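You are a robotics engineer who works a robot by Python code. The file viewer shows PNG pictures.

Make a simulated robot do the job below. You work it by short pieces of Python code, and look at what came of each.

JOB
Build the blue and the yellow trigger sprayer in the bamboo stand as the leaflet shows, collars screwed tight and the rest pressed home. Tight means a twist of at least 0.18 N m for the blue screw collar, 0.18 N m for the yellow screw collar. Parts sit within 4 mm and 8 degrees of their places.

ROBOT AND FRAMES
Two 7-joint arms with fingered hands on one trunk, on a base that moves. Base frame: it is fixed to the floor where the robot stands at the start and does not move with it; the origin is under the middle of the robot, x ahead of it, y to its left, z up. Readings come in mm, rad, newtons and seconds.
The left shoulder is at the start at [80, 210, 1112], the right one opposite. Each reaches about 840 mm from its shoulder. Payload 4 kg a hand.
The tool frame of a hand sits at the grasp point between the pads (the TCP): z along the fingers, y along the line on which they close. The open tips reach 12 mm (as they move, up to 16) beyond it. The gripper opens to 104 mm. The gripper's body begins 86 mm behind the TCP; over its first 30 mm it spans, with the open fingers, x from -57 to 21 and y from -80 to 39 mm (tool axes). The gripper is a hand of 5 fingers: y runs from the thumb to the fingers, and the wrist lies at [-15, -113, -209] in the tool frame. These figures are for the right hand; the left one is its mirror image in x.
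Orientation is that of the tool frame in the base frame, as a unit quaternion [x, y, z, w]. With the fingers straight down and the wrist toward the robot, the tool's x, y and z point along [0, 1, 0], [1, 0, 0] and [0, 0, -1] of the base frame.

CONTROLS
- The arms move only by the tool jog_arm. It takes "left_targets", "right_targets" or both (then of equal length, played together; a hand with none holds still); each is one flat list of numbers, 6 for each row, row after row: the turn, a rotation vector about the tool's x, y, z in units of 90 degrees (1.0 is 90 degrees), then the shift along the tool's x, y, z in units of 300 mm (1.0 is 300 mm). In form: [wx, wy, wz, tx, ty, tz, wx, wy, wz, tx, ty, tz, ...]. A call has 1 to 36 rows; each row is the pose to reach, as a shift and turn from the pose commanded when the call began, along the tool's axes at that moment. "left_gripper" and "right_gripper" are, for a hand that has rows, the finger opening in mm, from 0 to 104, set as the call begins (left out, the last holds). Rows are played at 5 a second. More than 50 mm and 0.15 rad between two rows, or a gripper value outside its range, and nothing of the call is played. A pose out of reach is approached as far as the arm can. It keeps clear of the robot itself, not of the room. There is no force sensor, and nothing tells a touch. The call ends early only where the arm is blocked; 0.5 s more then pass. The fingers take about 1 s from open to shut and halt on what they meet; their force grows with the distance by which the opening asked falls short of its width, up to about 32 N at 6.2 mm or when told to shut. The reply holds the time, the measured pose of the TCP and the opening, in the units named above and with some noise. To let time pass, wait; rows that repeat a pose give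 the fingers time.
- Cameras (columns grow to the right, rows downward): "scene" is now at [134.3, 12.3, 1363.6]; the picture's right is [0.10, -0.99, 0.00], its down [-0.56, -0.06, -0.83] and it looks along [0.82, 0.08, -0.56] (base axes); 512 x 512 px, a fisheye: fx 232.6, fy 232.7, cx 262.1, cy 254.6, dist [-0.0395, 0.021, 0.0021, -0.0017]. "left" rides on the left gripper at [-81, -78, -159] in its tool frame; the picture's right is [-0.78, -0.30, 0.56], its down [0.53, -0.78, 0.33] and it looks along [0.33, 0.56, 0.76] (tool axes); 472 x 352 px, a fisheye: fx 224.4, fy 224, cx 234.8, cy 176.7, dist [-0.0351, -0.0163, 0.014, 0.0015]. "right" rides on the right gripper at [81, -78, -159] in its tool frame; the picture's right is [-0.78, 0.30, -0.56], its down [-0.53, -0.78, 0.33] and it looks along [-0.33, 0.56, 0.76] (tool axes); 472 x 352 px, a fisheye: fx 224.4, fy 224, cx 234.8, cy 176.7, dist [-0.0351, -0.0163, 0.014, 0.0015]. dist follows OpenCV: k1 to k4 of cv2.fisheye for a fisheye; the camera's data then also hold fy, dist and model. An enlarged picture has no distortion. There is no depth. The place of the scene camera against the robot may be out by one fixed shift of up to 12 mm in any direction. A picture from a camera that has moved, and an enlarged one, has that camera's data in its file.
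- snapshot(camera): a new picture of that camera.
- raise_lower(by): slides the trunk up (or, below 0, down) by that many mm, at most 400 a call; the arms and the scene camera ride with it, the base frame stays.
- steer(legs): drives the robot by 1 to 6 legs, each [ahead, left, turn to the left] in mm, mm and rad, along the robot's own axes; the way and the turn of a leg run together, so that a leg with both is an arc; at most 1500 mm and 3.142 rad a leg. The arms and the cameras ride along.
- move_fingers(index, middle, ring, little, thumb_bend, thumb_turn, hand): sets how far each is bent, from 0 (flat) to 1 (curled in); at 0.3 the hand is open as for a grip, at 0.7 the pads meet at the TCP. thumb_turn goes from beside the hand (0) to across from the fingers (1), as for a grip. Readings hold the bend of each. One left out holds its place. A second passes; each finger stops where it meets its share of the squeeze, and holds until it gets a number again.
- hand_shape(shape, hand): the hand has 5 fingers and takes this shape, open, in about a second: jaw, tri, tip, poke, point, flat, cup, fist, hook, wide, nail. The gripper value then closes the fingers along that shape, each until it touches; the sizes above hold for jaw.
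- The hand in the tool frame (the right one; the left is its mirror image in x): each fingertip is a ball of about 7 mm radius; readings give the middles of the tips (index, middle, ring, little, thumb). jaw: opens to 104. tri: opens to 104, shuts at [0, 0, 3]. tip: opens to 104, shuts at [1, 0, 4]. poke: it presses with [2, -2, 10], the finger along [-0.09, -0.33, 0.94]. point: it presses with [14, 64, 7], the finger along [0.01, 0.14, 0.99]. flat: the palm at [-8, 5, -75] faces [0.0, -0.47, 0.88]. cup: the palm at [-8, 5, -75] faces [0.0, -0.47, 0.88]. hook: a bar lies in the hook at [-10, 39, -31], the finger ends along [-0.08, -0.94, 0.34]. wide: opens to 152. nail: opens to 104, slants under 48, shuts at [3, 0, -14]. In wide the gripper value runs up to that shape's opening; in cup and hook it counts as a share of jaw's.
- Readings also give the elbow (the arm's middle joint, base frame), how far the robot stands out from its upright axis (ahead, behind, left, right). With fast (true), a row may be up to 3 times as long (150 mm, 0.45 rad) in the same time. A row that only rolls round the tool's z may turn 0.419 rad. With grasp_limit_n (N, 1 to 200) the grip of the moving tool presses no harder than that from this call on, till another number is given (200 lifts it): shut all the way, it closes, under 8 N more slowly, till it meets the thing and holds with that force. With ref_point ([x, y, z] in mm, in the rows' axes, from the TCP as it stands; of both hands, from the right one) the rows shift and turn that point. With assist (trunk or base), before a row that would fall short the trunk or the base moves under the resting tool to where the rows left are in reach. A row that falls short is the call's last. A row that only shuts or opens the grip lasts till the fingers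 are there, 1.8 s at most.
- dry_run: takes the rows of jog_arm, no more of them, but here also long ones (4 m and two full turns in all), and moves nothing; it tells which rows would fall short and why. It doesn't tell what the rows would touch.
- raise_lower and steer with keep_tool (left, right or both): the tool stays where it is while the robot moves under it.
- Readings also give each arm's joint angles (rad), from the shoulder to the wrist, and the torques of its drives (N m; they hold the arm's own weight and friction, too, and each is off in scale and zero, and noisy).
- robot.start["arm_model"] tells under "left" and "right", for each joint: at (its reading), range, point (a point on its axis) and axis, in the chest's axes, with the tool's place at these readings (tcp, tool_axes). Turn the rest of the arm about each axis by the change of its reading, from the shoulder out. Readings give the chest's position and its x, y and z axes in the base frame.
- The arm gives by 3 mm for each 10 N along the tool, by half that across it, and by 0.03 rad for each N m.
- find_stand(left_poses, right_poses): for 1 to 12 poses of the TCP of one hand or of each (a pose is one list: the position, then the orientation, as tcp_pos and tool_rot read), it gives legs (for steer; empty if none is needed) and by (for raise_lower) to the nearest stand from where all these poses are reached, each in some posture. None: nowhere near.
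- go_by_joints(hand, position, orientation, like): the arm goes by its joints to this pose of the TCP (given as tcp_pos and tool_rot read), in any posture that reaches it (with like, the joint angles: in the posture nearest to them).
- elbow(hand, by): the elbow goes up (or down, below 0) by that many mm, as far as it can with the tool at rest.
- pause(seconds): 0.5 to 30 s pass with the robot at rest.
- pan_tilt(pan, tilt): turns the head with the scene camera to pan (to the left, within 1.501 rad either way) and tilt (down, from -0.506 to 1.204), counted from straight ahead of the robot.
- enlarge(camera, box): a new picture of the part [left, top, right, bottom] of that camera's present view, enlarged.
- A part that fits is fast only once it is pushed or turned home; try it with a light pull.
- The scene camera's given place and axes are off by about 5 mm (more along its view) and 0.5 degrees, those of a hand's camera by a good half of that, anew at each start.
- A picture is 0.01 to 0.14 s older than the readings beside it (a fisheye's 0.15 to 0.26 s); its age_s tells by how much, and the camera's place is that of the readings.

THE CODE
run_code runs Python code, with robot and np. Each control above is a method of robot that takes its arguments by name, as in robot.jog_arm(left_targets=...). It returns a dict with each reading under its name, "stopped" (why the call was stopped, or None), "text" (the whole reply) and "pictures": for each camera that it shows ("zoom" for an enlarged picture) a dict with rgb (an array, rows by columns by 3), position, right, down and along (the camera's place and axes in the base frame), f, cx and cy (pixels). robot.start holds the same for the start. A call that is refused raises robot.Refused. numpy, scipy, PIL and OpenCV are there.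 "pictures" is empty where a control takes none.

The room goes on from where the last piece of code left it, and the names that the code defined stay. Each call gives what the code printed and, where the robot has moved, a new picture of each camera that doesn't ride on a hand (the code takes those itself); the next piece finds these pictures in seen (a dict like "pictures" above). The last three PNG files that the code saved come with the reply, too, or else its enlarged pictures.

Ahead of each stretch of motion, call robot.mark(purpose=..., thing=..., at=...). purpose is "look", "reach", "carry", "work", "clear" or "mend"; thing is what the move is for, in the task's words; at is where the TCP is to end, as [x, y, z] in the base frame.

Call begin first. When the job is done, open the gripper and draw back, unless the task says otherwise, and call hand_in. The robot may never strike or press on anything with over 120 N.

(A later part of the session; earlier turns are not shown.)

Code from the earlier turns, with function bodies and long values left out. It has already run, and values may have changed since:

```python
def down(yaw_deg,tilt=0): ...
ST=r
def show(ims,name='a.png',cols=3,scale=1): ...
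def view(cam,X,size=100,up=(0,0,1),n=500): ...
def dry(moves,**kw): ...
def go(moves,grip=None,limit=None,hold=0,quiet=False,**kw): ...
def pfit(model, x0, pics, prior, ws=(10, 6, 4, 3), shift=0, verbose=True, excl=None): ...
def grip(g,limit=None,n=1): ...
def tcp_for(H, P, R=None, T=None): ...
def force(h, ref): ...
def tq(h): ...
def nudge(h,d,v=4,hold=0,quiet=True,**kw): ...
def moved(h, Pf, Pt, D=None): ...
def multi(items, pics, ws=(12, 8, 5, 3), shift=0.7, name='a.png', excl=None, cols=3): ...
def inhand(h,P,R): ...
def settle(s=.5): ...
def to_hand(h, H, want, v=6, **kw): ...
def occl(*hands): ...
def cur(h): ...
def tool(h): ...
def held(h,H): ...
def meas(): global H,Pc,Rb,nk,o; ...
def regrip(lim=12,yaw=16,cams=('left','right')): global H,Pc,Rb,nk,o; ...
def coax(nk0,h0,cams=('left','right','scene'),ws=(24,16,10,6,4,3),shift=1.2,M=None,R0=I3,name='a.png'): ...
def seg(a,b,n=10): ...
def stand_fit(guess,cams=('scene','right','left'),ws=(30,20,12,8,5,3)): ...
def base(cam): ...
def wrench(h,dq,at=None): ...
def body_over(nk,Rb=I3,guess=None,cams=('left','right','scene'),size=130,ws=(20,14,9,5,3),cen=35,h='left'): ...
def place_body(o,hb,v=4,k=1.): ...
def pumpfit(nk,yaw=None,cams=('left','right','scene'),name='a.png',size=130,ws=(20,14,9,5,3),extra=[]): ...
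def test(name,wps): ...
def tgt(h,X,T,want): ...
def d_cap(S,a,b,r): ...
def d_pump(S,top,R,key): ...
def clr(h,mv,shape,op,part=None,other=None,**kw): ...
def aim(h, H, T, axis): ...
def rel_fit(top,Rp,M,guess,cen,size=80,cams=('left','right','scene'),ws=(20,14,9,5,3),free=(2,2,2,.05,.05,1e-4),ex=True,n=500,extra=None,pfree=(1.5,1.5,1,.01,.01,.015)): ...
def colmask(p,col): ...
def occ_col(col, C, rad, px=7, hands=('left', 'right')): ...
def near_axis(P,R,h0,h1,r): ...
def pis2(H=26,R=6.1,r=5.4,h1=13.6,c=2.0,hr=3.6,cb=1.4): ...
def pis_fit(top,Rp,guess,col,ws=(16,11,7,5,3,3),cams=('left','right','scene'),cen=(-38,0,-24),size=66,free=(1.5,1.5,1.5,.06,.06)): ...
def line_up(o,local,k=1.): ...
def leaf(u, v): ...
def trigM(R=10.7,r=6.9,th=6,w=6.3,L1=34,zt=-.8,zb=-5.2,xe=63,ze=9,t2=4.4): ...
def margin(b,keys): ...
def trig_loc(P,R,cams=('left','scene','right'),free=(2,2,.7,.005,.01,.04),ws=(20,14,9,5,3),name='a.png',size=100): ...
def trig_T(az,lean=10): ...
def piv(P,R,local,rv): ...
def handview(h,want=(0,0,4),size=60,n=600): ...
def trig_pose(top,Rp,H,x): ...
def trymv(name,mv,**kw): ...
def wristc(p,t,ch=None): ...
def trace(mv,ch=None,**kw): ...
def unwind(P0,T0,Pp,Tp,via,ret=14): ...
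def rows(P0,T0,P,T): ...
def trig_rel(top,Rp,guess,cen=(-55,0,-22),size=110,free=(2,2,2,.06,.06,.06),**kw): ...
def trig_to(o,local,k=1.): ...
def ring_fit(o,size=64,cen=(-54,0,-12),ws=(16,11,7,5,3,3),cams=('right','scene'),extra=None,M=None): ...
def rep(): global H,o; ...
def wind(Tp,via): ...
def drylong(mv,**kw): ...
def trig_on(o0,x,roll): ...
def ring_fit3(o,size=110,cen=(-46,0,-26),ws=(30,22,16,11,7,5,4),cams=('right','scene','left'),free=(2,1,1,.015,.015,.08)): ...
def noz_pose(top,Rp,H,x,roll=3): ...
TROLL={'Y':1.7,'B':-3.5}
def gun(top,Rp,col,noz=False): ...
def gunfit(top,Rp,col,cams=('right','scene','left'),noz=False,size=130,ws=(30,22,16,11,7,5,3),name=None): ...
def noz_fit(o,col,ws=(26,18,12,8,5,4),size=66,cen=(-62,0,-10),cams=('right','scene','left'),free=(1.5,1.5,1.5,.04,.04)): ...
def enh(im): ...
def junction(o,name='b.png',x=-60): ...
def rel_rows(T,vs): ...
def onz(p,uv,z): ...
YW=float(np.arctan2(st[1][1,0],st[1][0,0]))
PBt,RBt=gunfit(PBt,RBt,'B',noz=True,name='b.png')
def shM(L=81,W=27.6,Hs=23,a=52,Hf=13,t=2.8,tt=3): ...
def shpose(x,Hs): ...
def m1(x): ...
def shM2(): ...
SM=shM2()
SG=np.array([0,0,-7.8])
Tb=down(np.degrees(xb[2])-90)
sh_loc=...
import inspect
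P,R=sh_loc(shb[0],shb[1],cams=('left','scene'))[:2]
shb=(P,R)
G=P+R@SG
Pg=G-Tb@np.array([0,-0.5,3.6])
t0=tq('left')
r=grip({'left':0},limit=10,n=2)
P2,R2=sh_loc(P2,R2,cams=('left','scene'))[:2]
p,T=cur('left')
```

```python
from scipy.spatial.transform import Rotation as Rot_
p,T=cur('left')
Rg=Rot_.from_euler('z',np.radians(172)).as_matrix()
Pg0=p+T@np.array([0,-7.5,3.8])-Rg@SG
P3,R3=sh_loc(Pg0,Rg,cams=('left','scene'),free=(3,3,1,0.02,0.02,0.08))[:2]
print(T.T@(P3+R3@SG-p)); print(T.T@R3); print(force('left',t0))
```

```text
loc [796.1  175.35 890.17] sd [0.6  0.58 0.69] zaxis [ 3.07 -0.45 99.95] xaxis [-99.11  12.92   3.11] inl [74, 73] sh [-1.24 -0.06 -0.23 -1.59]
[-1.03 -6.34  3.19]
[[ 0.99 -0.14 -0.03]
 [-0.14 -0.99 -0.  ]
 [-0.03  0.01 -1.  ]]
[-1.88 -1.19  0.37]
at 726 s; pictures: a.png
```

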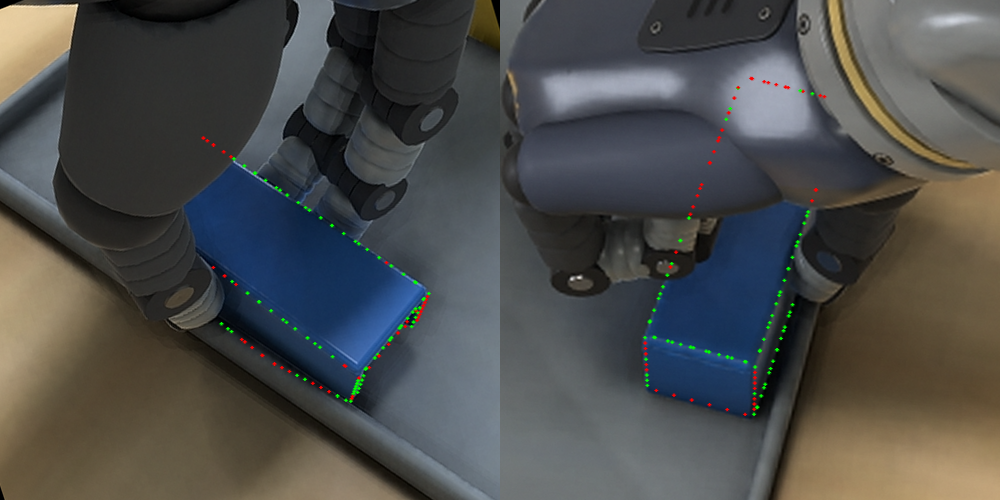

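```python
Hs=inhand('left',P3,R3)
pL=cur('left')[0]
robot.mark(purpose='carry',thing='blue shroud',at=[float(v) for v in pL+[0,0,90]])
r=go({'left':[(pL+[0,0,12],Tb,8),(pL+[0,0,90],Tb,30)]},grip={'left':0},limit=12)
settle()
Pe,Re=held('left',Hs)
P4,R4=sh_loc(Pe,Re,cams=('left','scene','right'),free=(3,3,2,0.05,0.05,0.08))[:2]
p,T=cur('left')
print(T.T@(P4+R4@SG-p)); print(T.T@R4)
```

```text
in hand [-1.27 -6.37 -4.6 ] z [ -3.09  -0.37 -99.95] x [ 99.03 -13.59  -3.01]
left t 728.2 rows 6 at [796.51 183.5  976.42] err [-0.03  1.7   0.9 ] rot [ 3.32  1.77 -1.17] open 19.3
loc [795.5  177.75 980.09] sd [0.48 0.54 0.59] zaxis [ 0.34 -2.3  99.97] xaxis [-98.35  18.05   0.75] inl [84, 89, 89] sh [-1.28 -0.1   0.21 -1.04  0.36  0.02]
[-0.56 -5.71  3.84]
[[ 1.   -0.08 -0.01]
 [-0.08 -1.   -0.02]
 [-0.01  0.02 -1.  ]]
at 729 s; pictures: scene, a.png
```

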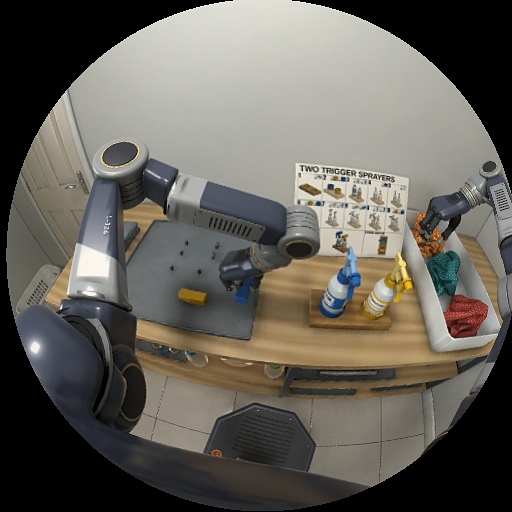

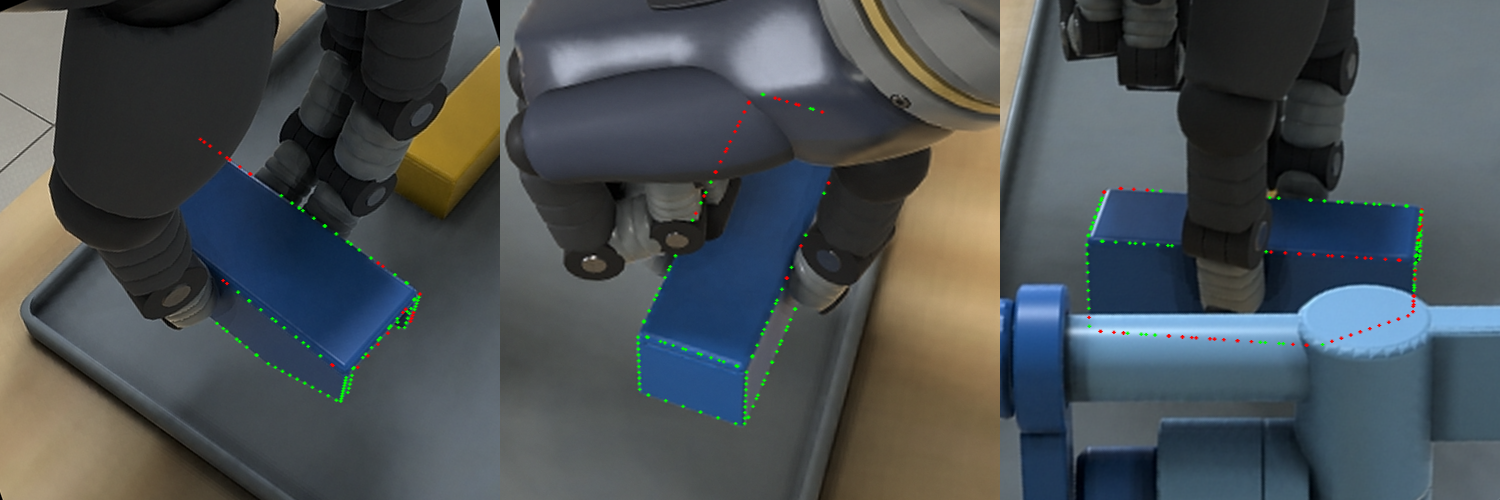

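```python
Hs=inhand('left',P4,R4)
gb=gunfit(PBt,RBt,'blue',cams=('right','scene'),noz=True,name='b.png')
PBt2,RBt2=gb[0],gb[1]
print(PBt2)
yawB=np.arctan2(RBt2[1,0],RBt2[0,0]); print(np.degrees(yawB))
Rw=Rot_.from_euler('z',yawB).as_matrix()
Ph,Th=tcp_for(Hs,PBt2+[0,0,2.9+36],R=Rw)
print(Ph,Th)
wp=[((800,130,1080),down(-10)),((800,10,1135),down(-75)),(Ph,Th)]
wp=[(np.array(a,float),b) for a,b in wp]
print(dry({'left':wp}))
```

```text
in hand [-0.61 -5.85 -3.95] z [ -0.68  -1.81 -99.98] x [99.64 -8.48 -0.53]
Traceback (most recent call last):
  File "code24", line 59, in pfit
    X,T,v=XT(x,i,True)
          ~~^^^^^^^^^^
  File "code24", line 53, in XT
    o=part_edges(model(x[:n]),pics[i],vis)
                 ~~~~~^^^^^^^
  File "code286", line 9, in <lambda>
    m=lambda x:gun(x[:3],Rp@Rot.from_rotvec(x[3:6]).as_matrix(),col,noz);best=None
               ~~~^^^^^^^^^^^^^^^^^^^^^^^^^^^^^^^^^^^^^^^^^^^^^^^^^^^^^^
  File "code286", line 4, in gun
    L=[(PUMPM,top,Rp),(TM,)+trig_on((top,Rp),-50.75,TROLL[col])]
                                                    ~~~~~^^^^^
KeyError: 'blue'
at 729 s; pictures: 3036_zoom.png, 3037_zoom.png
```

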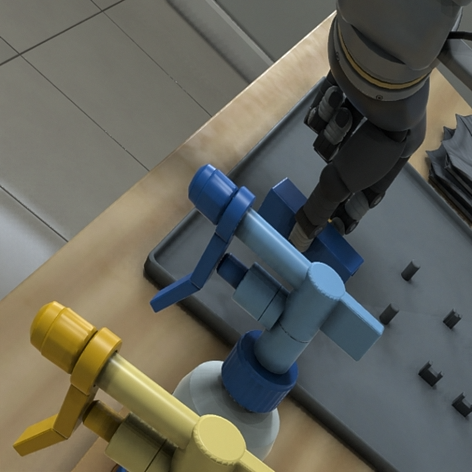

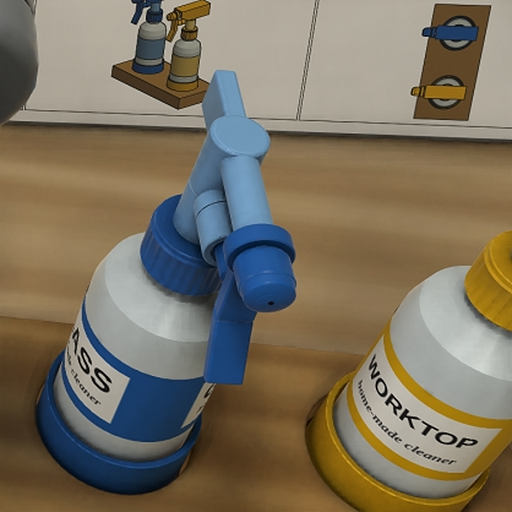

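```python
print(TROLL)
cb,cy_=list(TROLL.keys())[:2]
gb=gunfit(PBt,RBt,cb,cams=('right','scene'),noz=True,name='b.png')
PBt2,RBt2=gb[0],gb[1]
print(PBt2)
yawB=np.arctan2(RBt2[1,0],RBt2[0,0]); print(np.degrees(yawB))
Rw=Rot_.from_euler('z',yawB).as_matrix()
Ph,Th=tcp_for(Hs,PBt2+[0,0,2.9+36],R=Rw)
print(Ph,Th)
wp=[((800,130,1080),down(-10)),((800,10,1135),down(-75)),(Ph,Th)]
wp=[(np.array(a,float),b) for a,b in wp]
print(dry({'left':wp}))
```

```text
{'Y': 1.7, 'B': -3.5}
pump [ 798.78  -53.65 1085.44] tilt [  0.04   0.11 100.  ] yaw err 0.6 [462, 493]
[ 798.78  -53.65 1085.44]
-3.442296891949401
[ 798.53  -59.45 1120.28] [[ 0.99 -0.14 -0.  ]
 [-0.14 -0.99  0.02]
 [-0.01 -0.02 -1.  ]]
25 rows: every row is in reach
left fingertips at the last pose, as now bent (base frame): [[790.0, -70.0, 1116.0], [806.0, -71.0, 1116.0], [826.0, -59.0, 1185.0], [838.0, -60.0, 1190.0], [804.0, -33.0, 1117.0]]
{'stopped': None, 'text': 'every row is in reach\nleft fingertips at the last pose, as now bent (base frame): [[790.0, -70.0, 1116.0], [806.0, -71.0, 1116.0], [826.0, -59.0, 1185.0], [838.0, -60.0, 1190.0], [804.0, -33.0, 1117.0]]', 'every row is in reach': '', 'left fingertips at the last pose, as now bent (base frame)': [[790.0, -70.0, 1116.0], [806.0, -71.0, 1116.0], [826.0, -59.0, 1185.0], [838.0, -60.0, 1190.0], [804.0, -33.0, 1117.0]], 'pictures': {}}
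at 729 s; pictures: scene, b.png
```

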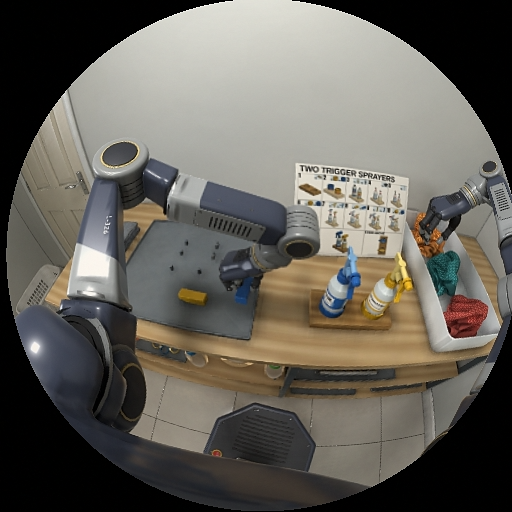

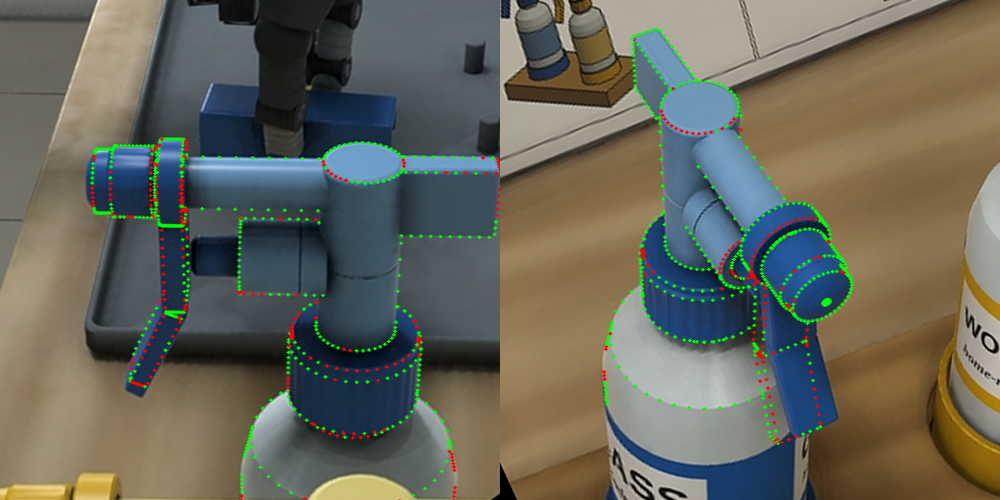

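```python
PBt,RBt=PBt2,RBt2
robot.mark(purpose='carry',thing='blue shroud',at=[float(v) for v in Ph])
r=go({'left':wp})
settle()
Pe,Re=held('left',Hs)
P4,R4=sh_loc(Pe,Re,cams=('left','scene','right'),free=(2,2,2,0.03,0.03,0.04))[:2]
gb=gunfit(PBt,RBt,'B',cams=('right','scene','left'),noz=True,name='b.png')
print('shroud in pump', gb[1].T@(P4-gb[0]), np.degrees(Rot_.from_matrix(gb[1].T@R4).as_rotvec()))
```

```text
left t 734.8 rows 25 at [ 801.    -59.13 1120.08] err [ 2.47  0.32 -0.2 ] rot [-1.   -7.54  4.29] open 19.7
loc [ 800.85  -52.62 1123.99] sd [0.47 0.46 0.51] zaxis [ -0.59  -0.2  100.  ] xaxis [99.87 -4.98  0.58] inl [76, 111, 95] sh [ 0.59 -0.35 -0.43 -0.17 -0.51 -0.72]
pump [ 798.56  -53.42 1085.48] tilt [  0.01   0.05 100.  ] yaw err 0.4 [476, 501, 425]
shroud in pump [ 2.23  0.92 38.5 ] [ 0.16 -0.34  0.77]
at 735 s; pictures: scene, a.png, b.png
```

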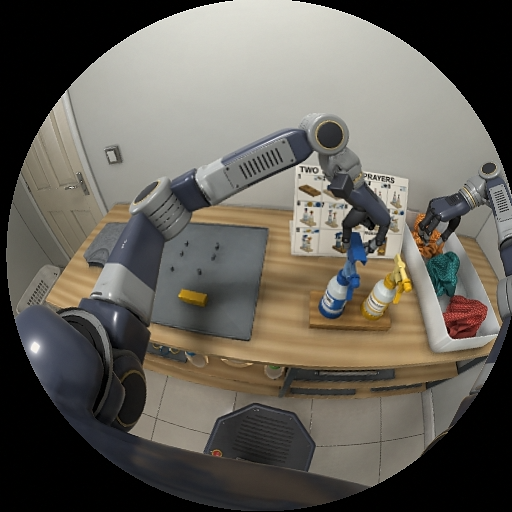

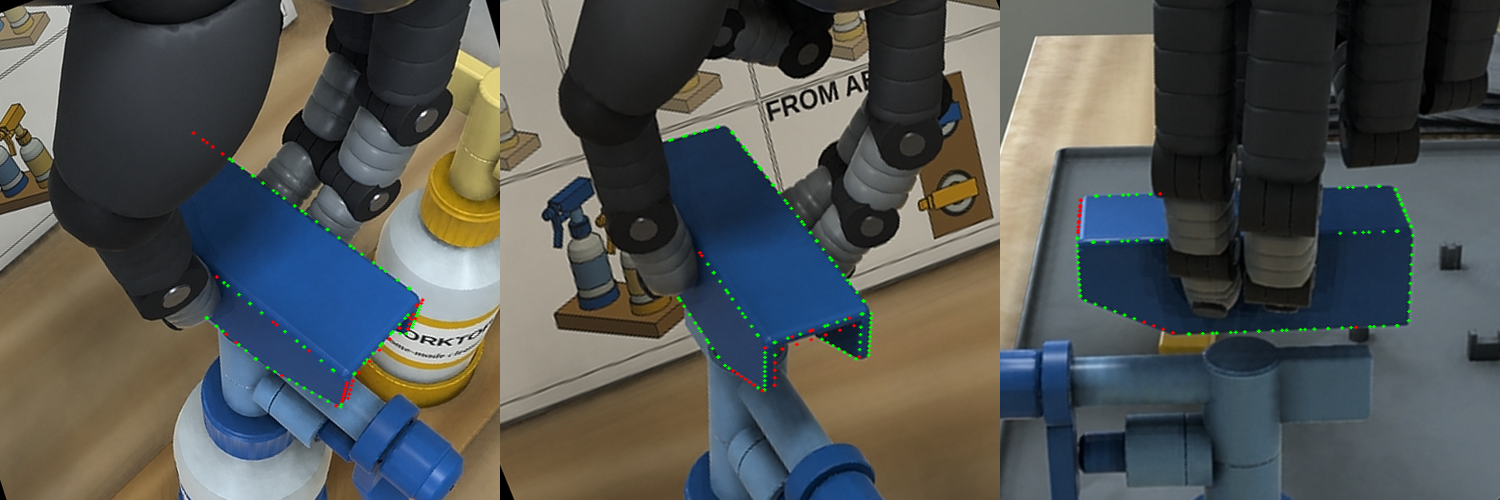

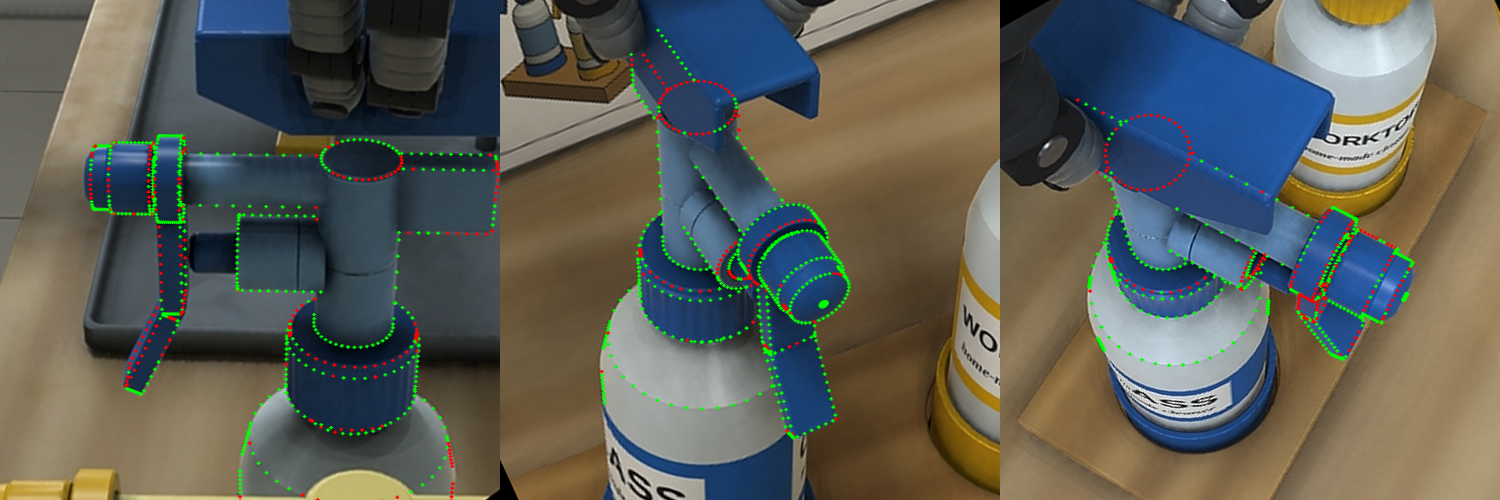

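```python
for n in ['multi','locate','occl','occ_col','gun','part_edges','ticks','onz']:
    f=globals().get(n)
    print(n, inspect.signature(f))
import dis
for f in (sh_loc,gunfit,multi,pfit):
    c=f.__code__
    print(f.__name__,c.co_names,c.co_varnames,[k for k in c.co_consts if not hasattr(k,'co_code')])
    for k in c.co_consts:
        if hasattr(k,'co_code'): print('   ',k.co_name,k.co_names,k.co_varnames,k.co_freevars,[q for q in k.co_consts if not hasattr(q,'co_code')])
print(SM)
```

```text
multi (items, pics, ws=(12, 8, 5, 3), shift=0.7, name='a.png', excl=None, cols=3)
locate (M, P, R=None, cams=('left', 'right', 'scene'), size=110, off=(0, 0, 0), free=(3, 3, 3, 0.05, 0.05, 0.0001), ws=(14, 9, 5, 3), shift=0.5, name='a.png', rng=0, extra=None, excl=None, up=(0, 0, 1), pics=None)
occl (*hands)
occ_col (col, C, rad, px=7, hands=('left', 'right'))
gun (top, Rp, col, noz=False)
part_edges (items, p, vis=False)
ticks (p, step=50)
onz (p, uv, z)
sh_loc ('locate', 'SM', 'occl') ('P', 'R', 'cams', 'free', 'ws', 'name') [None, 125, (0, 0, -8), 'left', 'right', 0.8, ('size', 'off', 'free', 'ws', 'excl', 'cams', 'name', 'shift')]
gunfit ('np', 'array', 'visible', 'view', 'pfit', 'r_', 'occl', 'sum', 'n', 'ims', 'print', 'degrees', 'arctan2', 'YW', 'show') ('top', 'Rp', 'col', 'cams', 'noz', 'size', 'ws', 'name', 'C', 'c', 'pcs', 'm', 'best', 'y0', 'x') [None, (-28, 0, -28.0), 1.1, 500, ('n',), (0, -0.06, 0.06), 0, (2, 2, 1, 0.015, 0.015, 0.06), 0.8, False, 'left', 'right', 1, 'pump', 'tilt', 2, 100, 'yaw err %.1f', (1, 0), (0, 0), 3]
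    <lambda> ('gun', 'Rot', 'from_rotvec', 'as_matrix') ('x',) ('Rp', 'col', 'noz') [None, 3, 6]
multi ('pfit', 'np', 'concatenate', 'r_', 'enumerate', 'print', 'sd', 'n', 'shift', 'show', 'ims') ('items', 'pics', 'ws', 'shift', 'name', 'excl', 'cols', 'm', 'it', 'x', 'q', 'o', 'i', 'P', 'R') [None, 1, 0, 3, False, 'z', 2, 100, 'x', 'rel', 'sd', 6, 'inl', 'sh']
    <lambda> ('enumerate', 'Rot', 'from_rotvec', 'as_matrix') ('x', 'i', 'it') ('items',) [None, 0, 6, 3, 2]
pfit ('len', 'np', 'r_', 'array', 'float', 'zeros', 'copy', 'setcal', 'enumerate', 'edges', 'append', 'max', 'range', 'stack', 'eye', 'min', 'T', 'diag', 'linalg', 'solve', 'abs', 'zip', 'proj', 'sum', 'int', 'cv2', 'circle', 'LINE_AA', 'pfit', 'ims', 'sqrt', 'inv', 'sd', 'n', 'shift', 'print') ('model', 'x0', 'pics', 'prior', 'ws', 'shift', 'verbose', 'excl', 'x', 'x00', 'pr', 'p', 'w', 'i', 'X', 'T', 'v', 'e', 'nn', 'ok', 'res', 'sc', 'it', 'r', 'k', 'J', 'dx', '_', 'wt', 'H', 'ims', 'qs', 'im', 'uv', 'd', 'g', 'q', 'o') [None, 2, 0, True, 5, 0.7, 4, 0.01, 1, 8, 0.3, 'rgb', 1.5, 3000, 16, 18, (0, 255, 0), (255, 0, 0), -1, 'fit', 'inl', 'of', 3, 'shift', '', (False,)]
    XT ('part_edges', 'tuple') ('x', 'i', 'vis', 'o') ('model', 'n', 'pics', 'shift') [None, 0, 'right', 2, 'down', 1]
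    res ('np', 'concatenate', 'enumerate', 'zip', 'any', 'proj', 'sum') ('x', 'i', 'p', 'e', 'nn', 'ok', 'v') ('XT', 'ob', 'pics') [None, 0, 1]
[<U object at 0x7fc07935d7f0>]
at 735 s; pictures: none, as the robot has not moved
```

```python
def sh_rel(P,R,top,Rp,col,cams=('left','scene','right'),ws=(12,8,5,3),name='a.png',fr=(1.5,1.5,1.5,0.02,0.02,0.03),size=150):
    C=top+Rp@np.array([-14,0,-5.])
    pcs=[view(c,C,size=size,n=640) for c in cams]
    d0=Rp.T@(P-top); Q0=Rp.T@R
    def m(x):
        Rq=Rp@Rot_.from_rotvec(x[3:6]).as_matrix()
        return gun(x[:3],Rq,col,True)+[(SM,x[:3]+Rq@x[6:9],Rq@Rot_.from_rotvec(x[9:12]).as_matrix()@Q0)]
    x=pfit(m,np.r_[top,0,0,0,d0,0,0,0],pcs,np.r_[1.5,1.5,1,0.012,0.012,0.03,fr],ws=ws,shift=0.8,verbose=False,excl=occl('left','right'))
    Rq=Rp@Rot_.from_rotvec(x[3:6]).as_matrix()
    Q=Rot_.from_rotvec(x[9:12]).as_matrix()@Q0
    print('pump',x[:3],'tilt',Rq[:,2]*100,'yaw err %.1f'%np.degrees(np.arctan2(Rq[1,0],Rq[0,0])-YW),'| shroud rel',x[6:9],'deg',np.degrees(Rot_.from_matrix(Q).as_rotvec()),'sd',pfit.sd[6:9],pfit.n)
    show(pfit.ims,name=name)
    return (x[:3]+Rq@x[6:9],Rq@Q),(x[:3].copy(),Rq)
S_,G_=sh_rel(P4,R4,PBt,RBt,'B')
S_,G_=sh_rel(S_[0],S_[1],G_[0],G_[1],'B')
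```

```text
pump [ 798.64  -53.33 1084.87] tilt [ -0.03   0.02 100.  ] yaw err 0.5 | shroud rel [ 1.89  1.09 39.8 ] deg [ 0.09 -0.29  0.81] sd [0.09 0.12 0.08] [484, 580, 535]
pump [ 798.68  -53.3  1084.75] tilt [  0.01   0.   100.  ] yaw err 0.5 | shroud rel [ 1.8   1.08 39.82] deg [ 0.18 -0.31  0.79] sd [0.08 0.12 0.08] [475, 582, 529]
at 735 s; pictures: a.png
```

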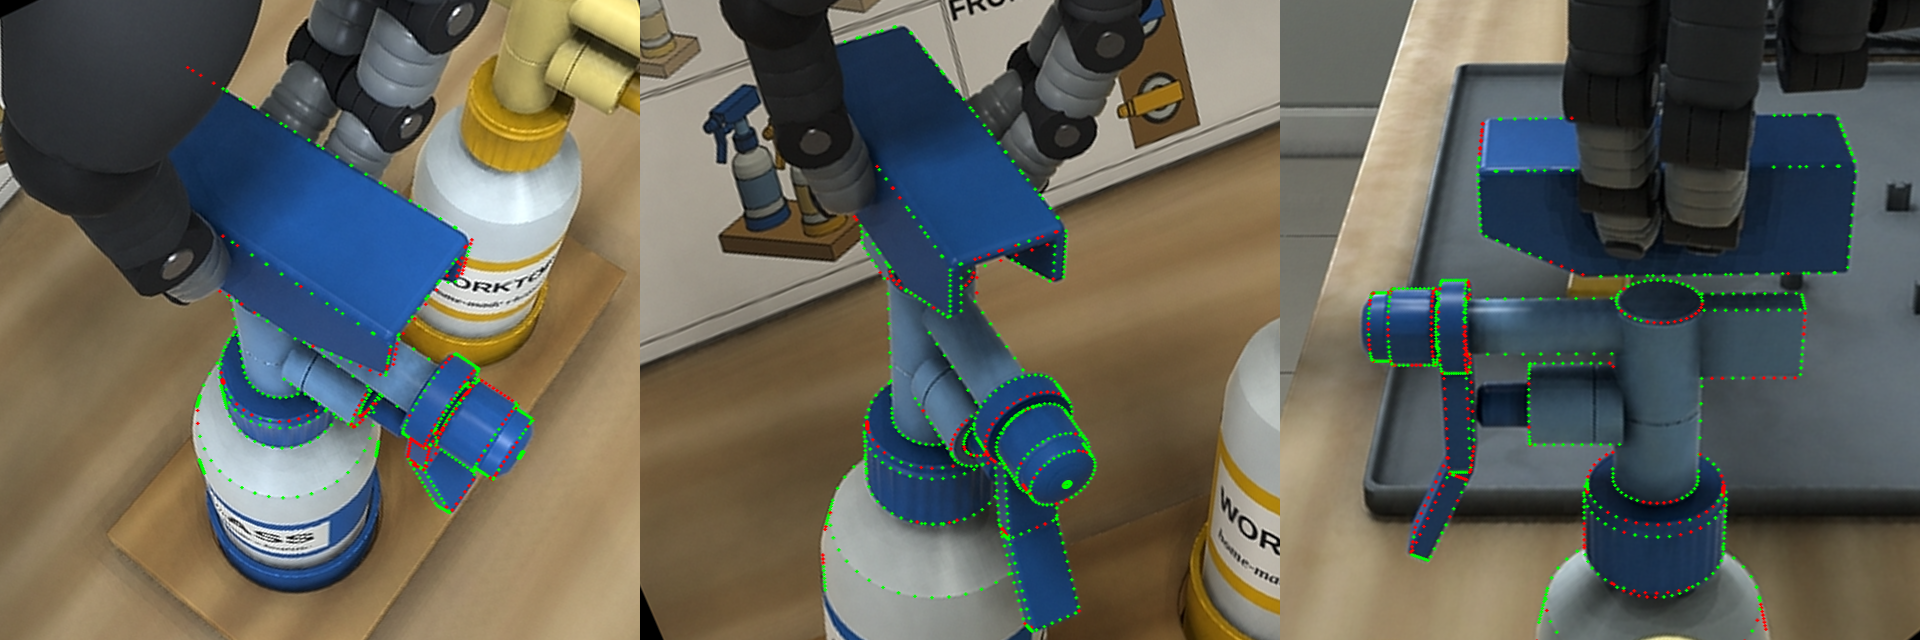

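```python
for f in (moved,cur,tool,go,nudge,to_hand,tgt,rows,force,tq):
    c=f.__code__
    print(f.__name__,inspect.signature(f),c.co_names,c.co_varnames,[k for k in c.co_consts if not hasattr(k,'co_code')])
dis.dis(moved)
```

```text
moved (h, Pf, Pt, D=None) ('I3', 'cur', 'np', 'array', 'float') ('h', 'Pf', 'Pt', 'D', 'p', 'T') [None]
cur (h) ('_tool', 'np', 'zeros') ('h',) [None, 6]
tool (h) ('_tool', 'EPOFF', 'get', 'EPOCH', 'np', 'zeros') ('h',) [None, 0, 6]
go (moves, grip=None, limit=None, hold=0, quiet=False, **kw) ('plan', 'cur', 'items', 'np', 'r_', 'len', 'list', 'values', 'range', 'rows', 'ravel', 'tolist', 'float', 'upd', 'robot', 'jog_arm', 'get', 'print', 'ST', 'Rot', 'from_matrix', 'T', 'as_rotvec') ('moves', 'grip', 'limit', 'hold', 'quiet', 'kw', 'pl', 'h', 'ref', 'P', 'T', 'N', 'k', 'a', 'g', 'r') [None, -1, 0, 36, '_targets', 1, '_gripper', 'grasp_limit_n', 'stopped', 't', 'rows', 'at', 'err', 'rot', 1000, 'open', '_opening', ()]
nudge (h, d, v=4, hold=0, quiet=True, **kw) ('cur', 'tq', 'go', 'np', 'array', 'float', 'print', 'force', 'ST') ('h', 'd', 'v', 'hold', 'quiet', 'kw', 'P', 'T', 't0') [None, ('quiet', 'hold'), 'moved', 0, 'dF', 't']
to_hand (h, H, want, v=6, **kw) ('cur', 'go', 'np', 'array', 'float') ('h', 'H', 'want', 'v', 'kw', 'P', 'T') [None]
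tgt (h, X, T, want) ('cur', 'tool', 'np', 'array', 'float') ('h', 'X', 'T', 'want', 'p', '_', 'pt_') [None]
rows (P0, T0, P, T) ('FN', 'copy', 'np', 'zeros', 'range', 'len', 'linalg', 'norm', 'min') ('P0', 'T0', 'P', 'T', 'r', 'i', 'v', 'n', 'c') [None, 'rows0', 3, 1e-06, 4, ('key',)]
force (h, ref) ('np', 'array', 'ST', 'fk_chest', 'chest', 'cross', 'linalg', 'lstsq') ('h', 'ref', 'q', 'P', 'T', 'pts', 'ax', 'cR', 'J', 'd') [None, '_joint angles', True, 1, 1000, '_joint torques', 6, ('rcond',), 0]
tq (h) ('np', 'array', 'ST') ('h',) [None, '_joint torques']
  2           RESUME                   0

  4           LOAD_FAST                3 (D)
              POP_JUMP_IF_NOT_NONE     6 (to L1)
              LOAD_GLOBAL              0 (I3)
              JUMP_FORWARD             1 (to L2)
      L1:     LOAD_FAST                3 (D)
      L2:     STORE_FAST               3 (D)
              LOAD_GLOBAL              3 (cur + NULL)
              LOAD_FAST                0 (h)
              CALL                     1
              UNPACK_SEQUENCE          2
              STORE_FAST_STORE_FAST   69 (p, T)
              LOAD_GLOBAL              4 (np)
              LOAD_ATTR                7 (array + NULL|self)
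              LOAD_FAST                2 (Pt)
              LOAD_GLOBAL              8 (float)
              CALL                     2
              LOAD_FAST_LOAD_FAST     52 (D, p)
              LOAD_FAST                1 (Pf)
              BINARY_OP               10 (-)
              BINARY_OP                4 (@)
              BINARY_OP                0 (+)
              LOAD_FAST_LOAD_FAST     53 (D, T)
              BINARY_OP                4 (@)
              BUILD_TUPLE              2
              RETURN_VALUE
at 735 s; pictures: none, as the robot has not moved
```

```python
def sh_to(S,G,want,v=5,rot=True,**kw):
    D=G[1]@S[1].T if rot else np.eye(3)
    Pt=G[0]+G[1]@np.array(want,float)
    P,T=moved('left',S[0],Pt,D)
    H=inhand('left',*S)
    t0=tq('left')
    go({'left':[(P,T,v)]},**kw); settle()
    print('dF',force('left',t0))
    return held('left',H)
robot.mark(purpose='carry',thing='blue shroud',at=[float(v) for v in cur('left')[0]+[-2,-1,-37]])
Se=sh_to(S_,G_,(0,0,28.5),v=6)
S_,G_=sh_rel(Se[0],Se[1],G_[0],G_[1],'B')
```

```text
in hand [-0.77 -7.83 -5.1 ] z [ -0.37  -1.46 -99.99] x [99.56 -9.38 -0.23]
left t 736.0 rows 2 at [ 797.42  -60.07 1108.13] err [-0.79  1.01  0.1 ] rot [ 3.91  3.14 -4.41] open 19.7
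dF [ 0.34 -0.39 -0.64]
pump [ 798.64  -53.07 1084.79] tilt [ -0.06   0.03 100.  ] yaw err 0.5 | shroud rel [-0.53  0.04 28.79] deg [-0.09  0.4  -0.23] sd [0.08 0.13 0.09] [473, 562, 478]
at 737 s; pictures: scene, a.png
```

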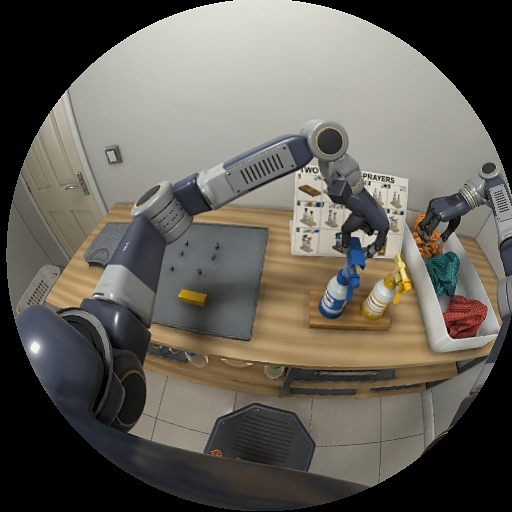

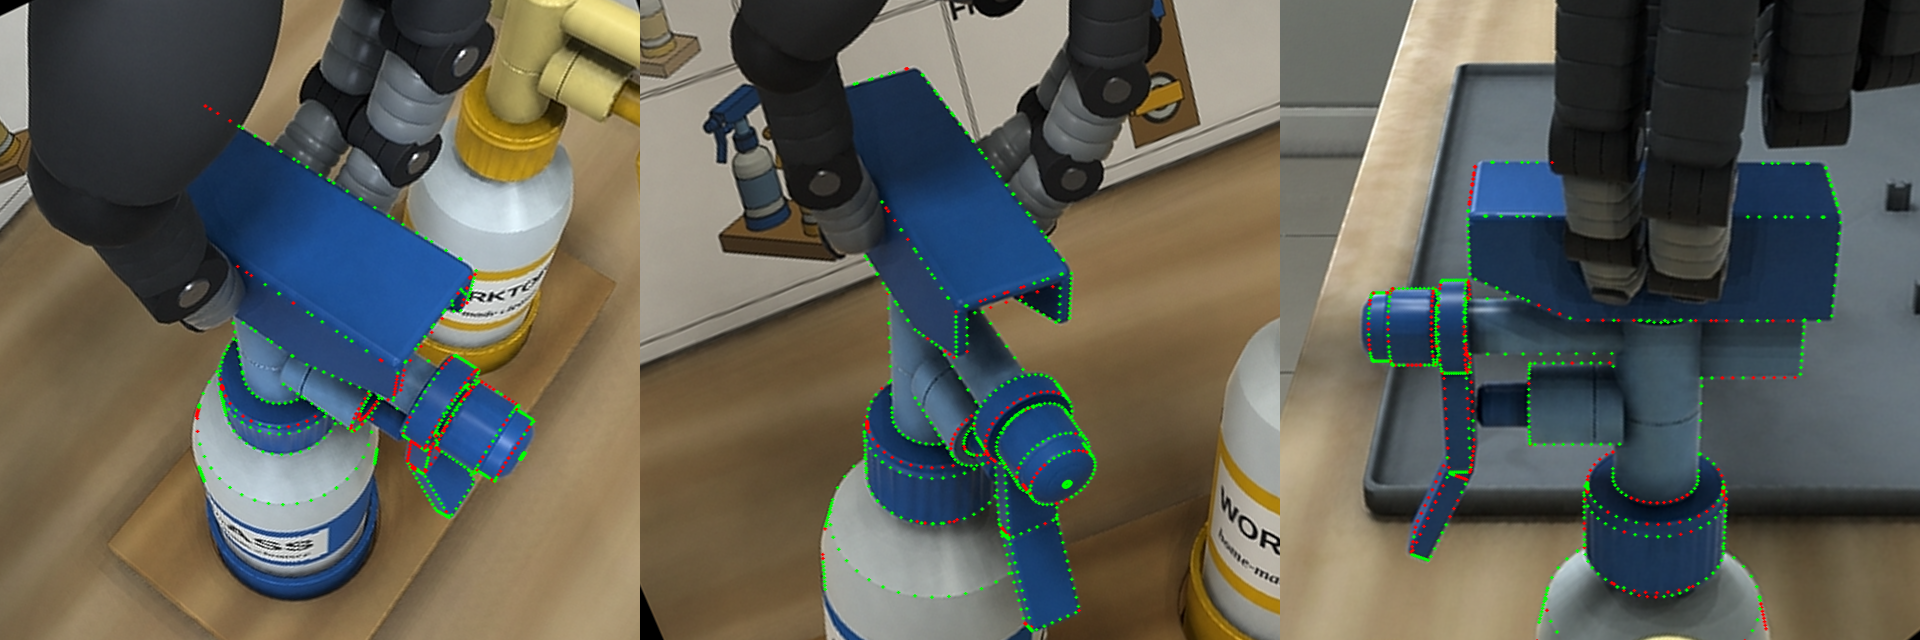

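```python
tS=tq('left')
Se=sh_to(S_,G_,(0,0,17.5),v=4,rot=False)
S_,G_=sh_rel(Se[0],Se[1],G_[0],G_[1],'B')
```

```text
in hand [-0.45 -7.24 -5.18] z [ -0.21  -2.04 -99.98] x [99.56 -9.37 -0.01]
left t 737.5 rows 3 at [ 797.94  -60.83 1097.28] err [ 0.05 -0.64  0.3 ] rot [-0.53  3.57 -0.4 ] open 19.7
dF [-0.49 -0.27  0.43]
pump [ 798.89  -53.52 1084.7 ] tilt [  0.08  -0.01 100.  ] yaw err 0.5 | shroud rel [-0.81 -0.03 17.57] deg [-0.07  0.4  -0.27] sd [0.08 0.13 0.09] [473, 562, 467]
at 738 s; pictures: scene, a.png
```

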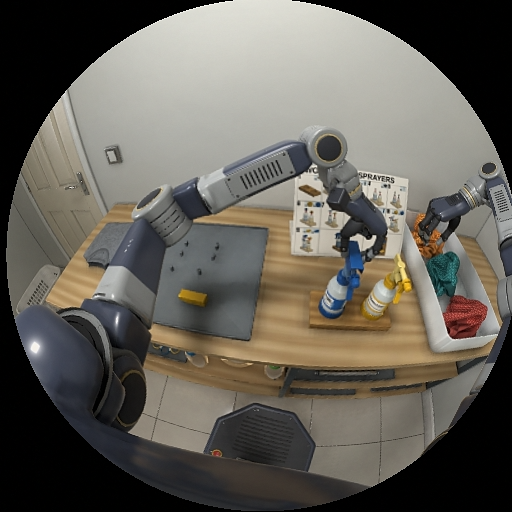

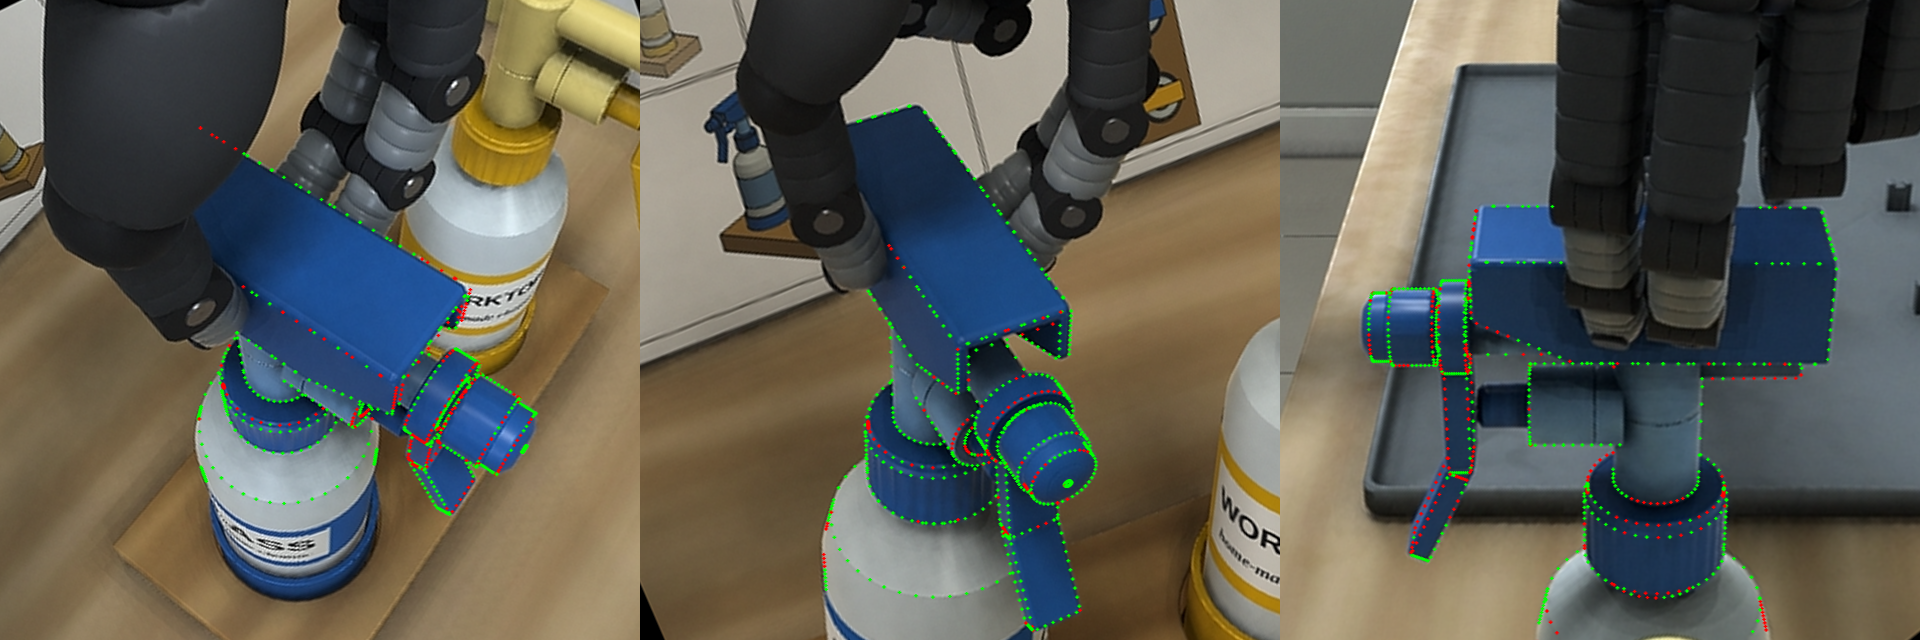

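```python
robot.mark(purpose='work',thing='blue shroud',at=[float(v) for v in cur('left')[0]+[0.8,0,-15]])
Se=sh_to(S_,G_,(0,0,8),v=3,rot=False,grip={'left':0},limit=17)
S_,G_=sh_rel(Se[0],Se[1],G_[0],G_[1],'B')
print(force('left',tS))
```

```text
in hand [-0.99 -7.47 -4.95] z [ -0.4   -1.87 -99.98] x [99.56 -9.41 -0.22]
left t 739.2 rows 5 at [ 798.91  -60.75 1088.86] err [0.29 0.21 1.25] rot [-0.33 -0.78  0.73] open 17.9
dF [ 0.55  0.55 -0.21]
pump [ 798.84  -53.65 1085.4 ] tilt [  0.04  -0.03 100.  ] yaw err 0.4 | shroud rel [0.13 0.61 7.69] deg [-0.01  0.85  0.4 ] sd [0.08 0.13 0.09] [458, 539, 455]
[0.07 0.28 0.22]
at 740 s; pictures: scene, a.png
```

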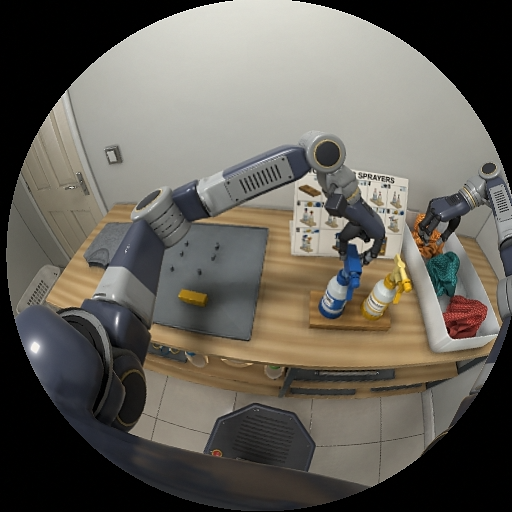

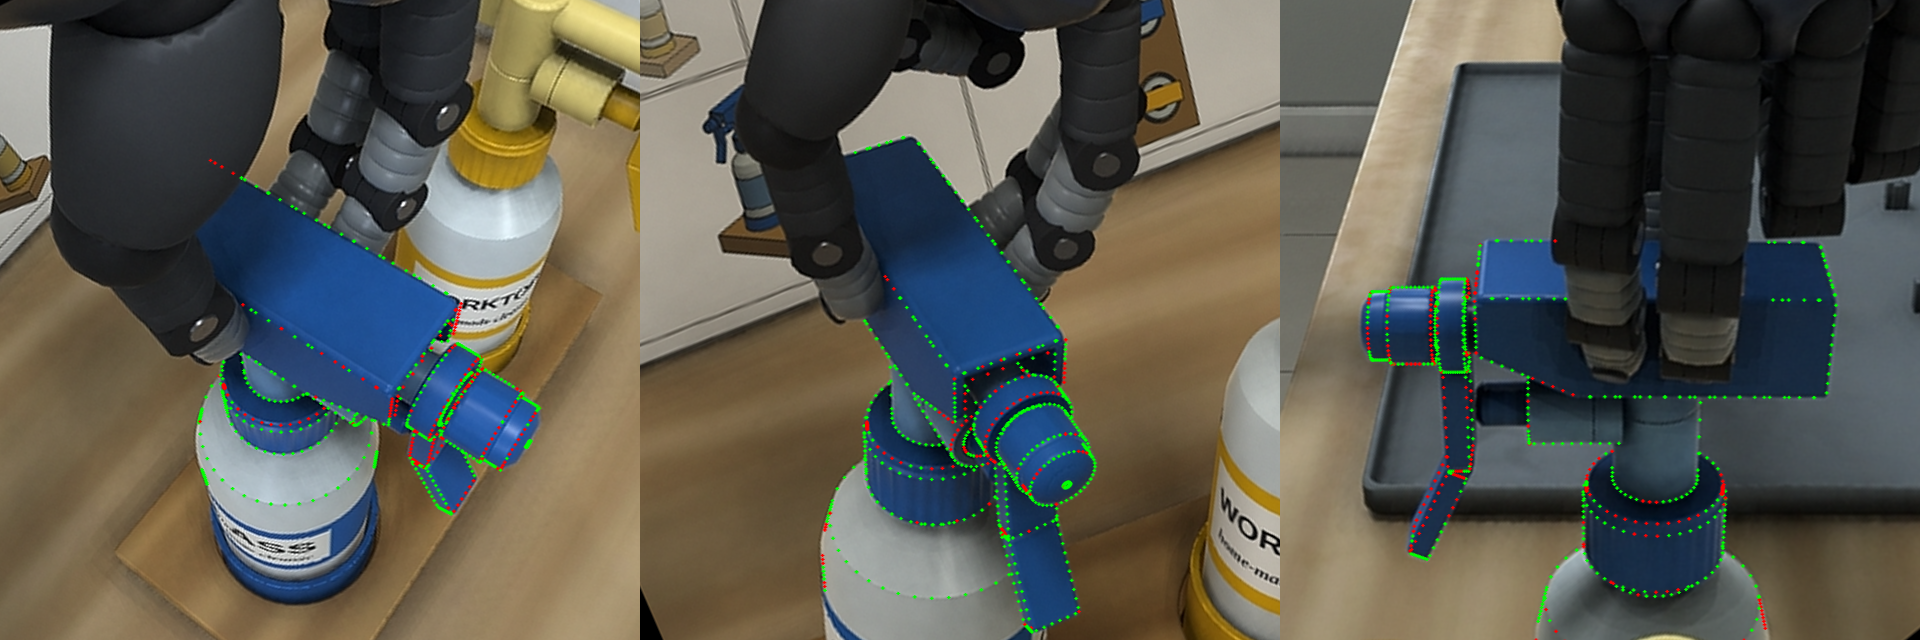

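```python
Se=sh_to(S_,G_,(0,0.3,1.7),v=1.5,rot=False)
S_,G_=sh_rel(Se[0]+[0,0,1.5],Se[1],G_[0],G_[1],'B')
print(force('left',tS), cur('left')[0])
```

```text
in hand [-1.16 -7.81 -3.94] z [  0.48  -1.79 -99.98] x [ 99.46 -10.35   0.67]
left t 740.9 rows 5 at [ 799.05  -60.59 1082.31] err [ 0.32  0.57 -0.71] rot [ 1.89 -2.5  -0.39] open 18.0
dF [-0.56  0.9   4.51]
pump [ 799.53  -54.03 1084.94] tilt [  0.39  -0.49 100.  ] yaw err 0.3 | shroud rel [-0.34  0.53  3.97] deg [-1.14 -0.05  0.37] sd [0.08 0.12 0.09] [451, 539, 442]
[-0.49  1.17  4.74] [ 799.12  -60.67 1082.43]
at 741 s; pictures: scene, a.png
```

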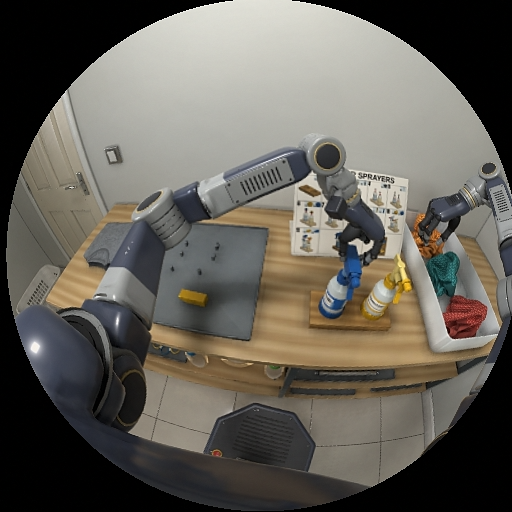

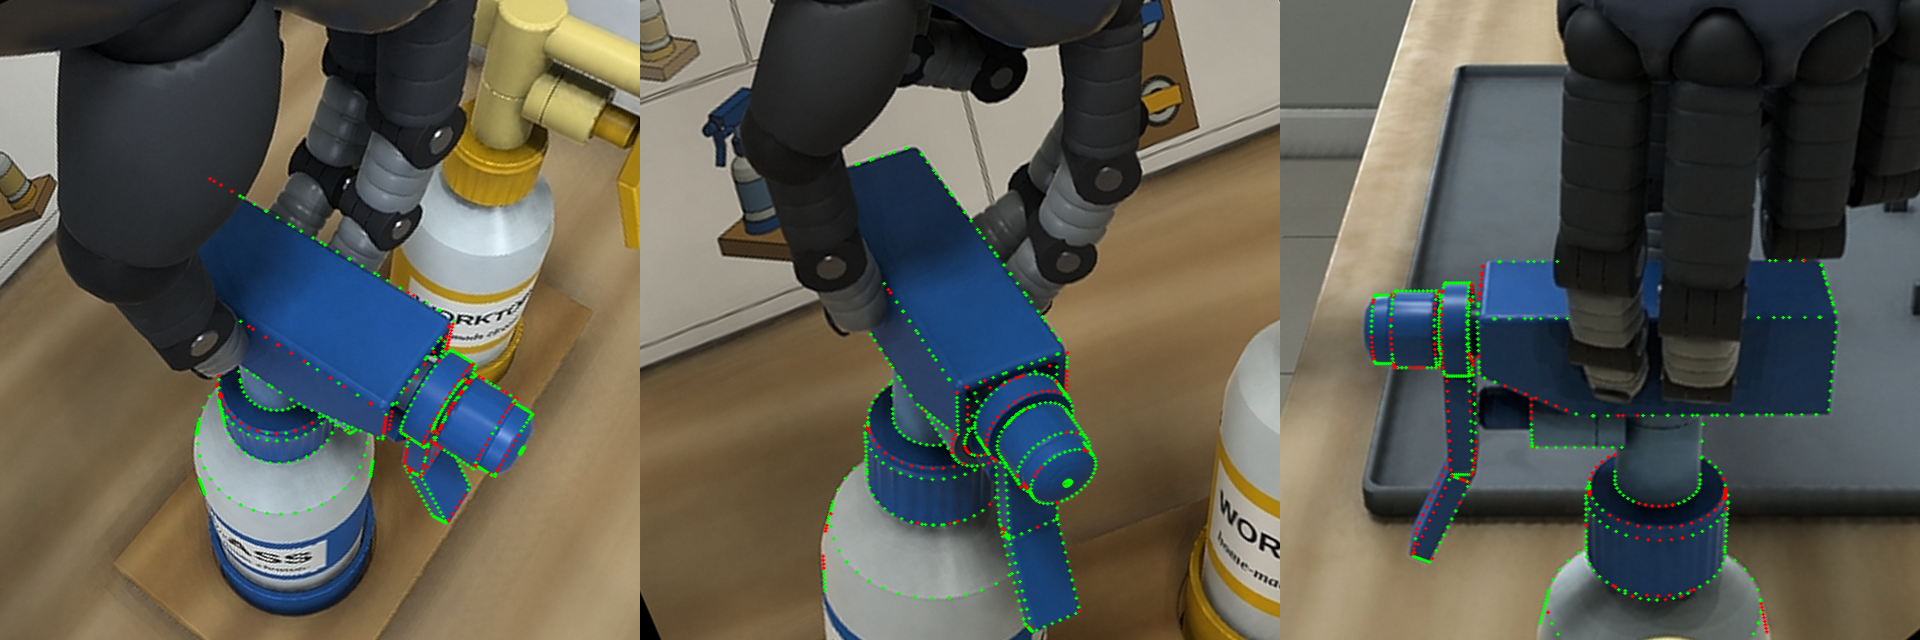

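```python
nudge('left',[-0.4,0.4,-3],v=1.5); settle()
S_,G_=sh_rel(S_[0]+[0,0,-0.7],S_[1],G_[0],G_[1],'B')
print(force('left',tS), cur('left')[0]); inhand('left',*S_); print(ST['left_fingertips'] if 'left_fingertips' in ST else [k for k in ST])
```

```text
left moved [-0.57 -1.02  1.53] dF [0.79 0.34 3.77] t 742.2
pump [ 798.91  -54.51 1085.11] tilt [  0.01  -0.55 100.  ] yaw err 0.2 | shroud rel [-0.27  0.53  3.94] deg [-1.19 -0.04  0.35] sd [0.08 0.12 0.09] [449, 540, 437]
[-0.03  0.75  7.75] [ 798.47  -61.62 1083.94]
 in hand [-1.06 -7.63 -5.03] z [ -0.86  -2.55 -99.96] x [99.51 -9.83 -0.61]
[[-8.4, 13.3, 3.9], [9.4, 11.8, 4.0], [24.7, -4.4, -66.3], [37.1, -5.6, -70.0], [0.0, -25.0, 3.4]]
at 743 s; pictures: scene, a.png
```

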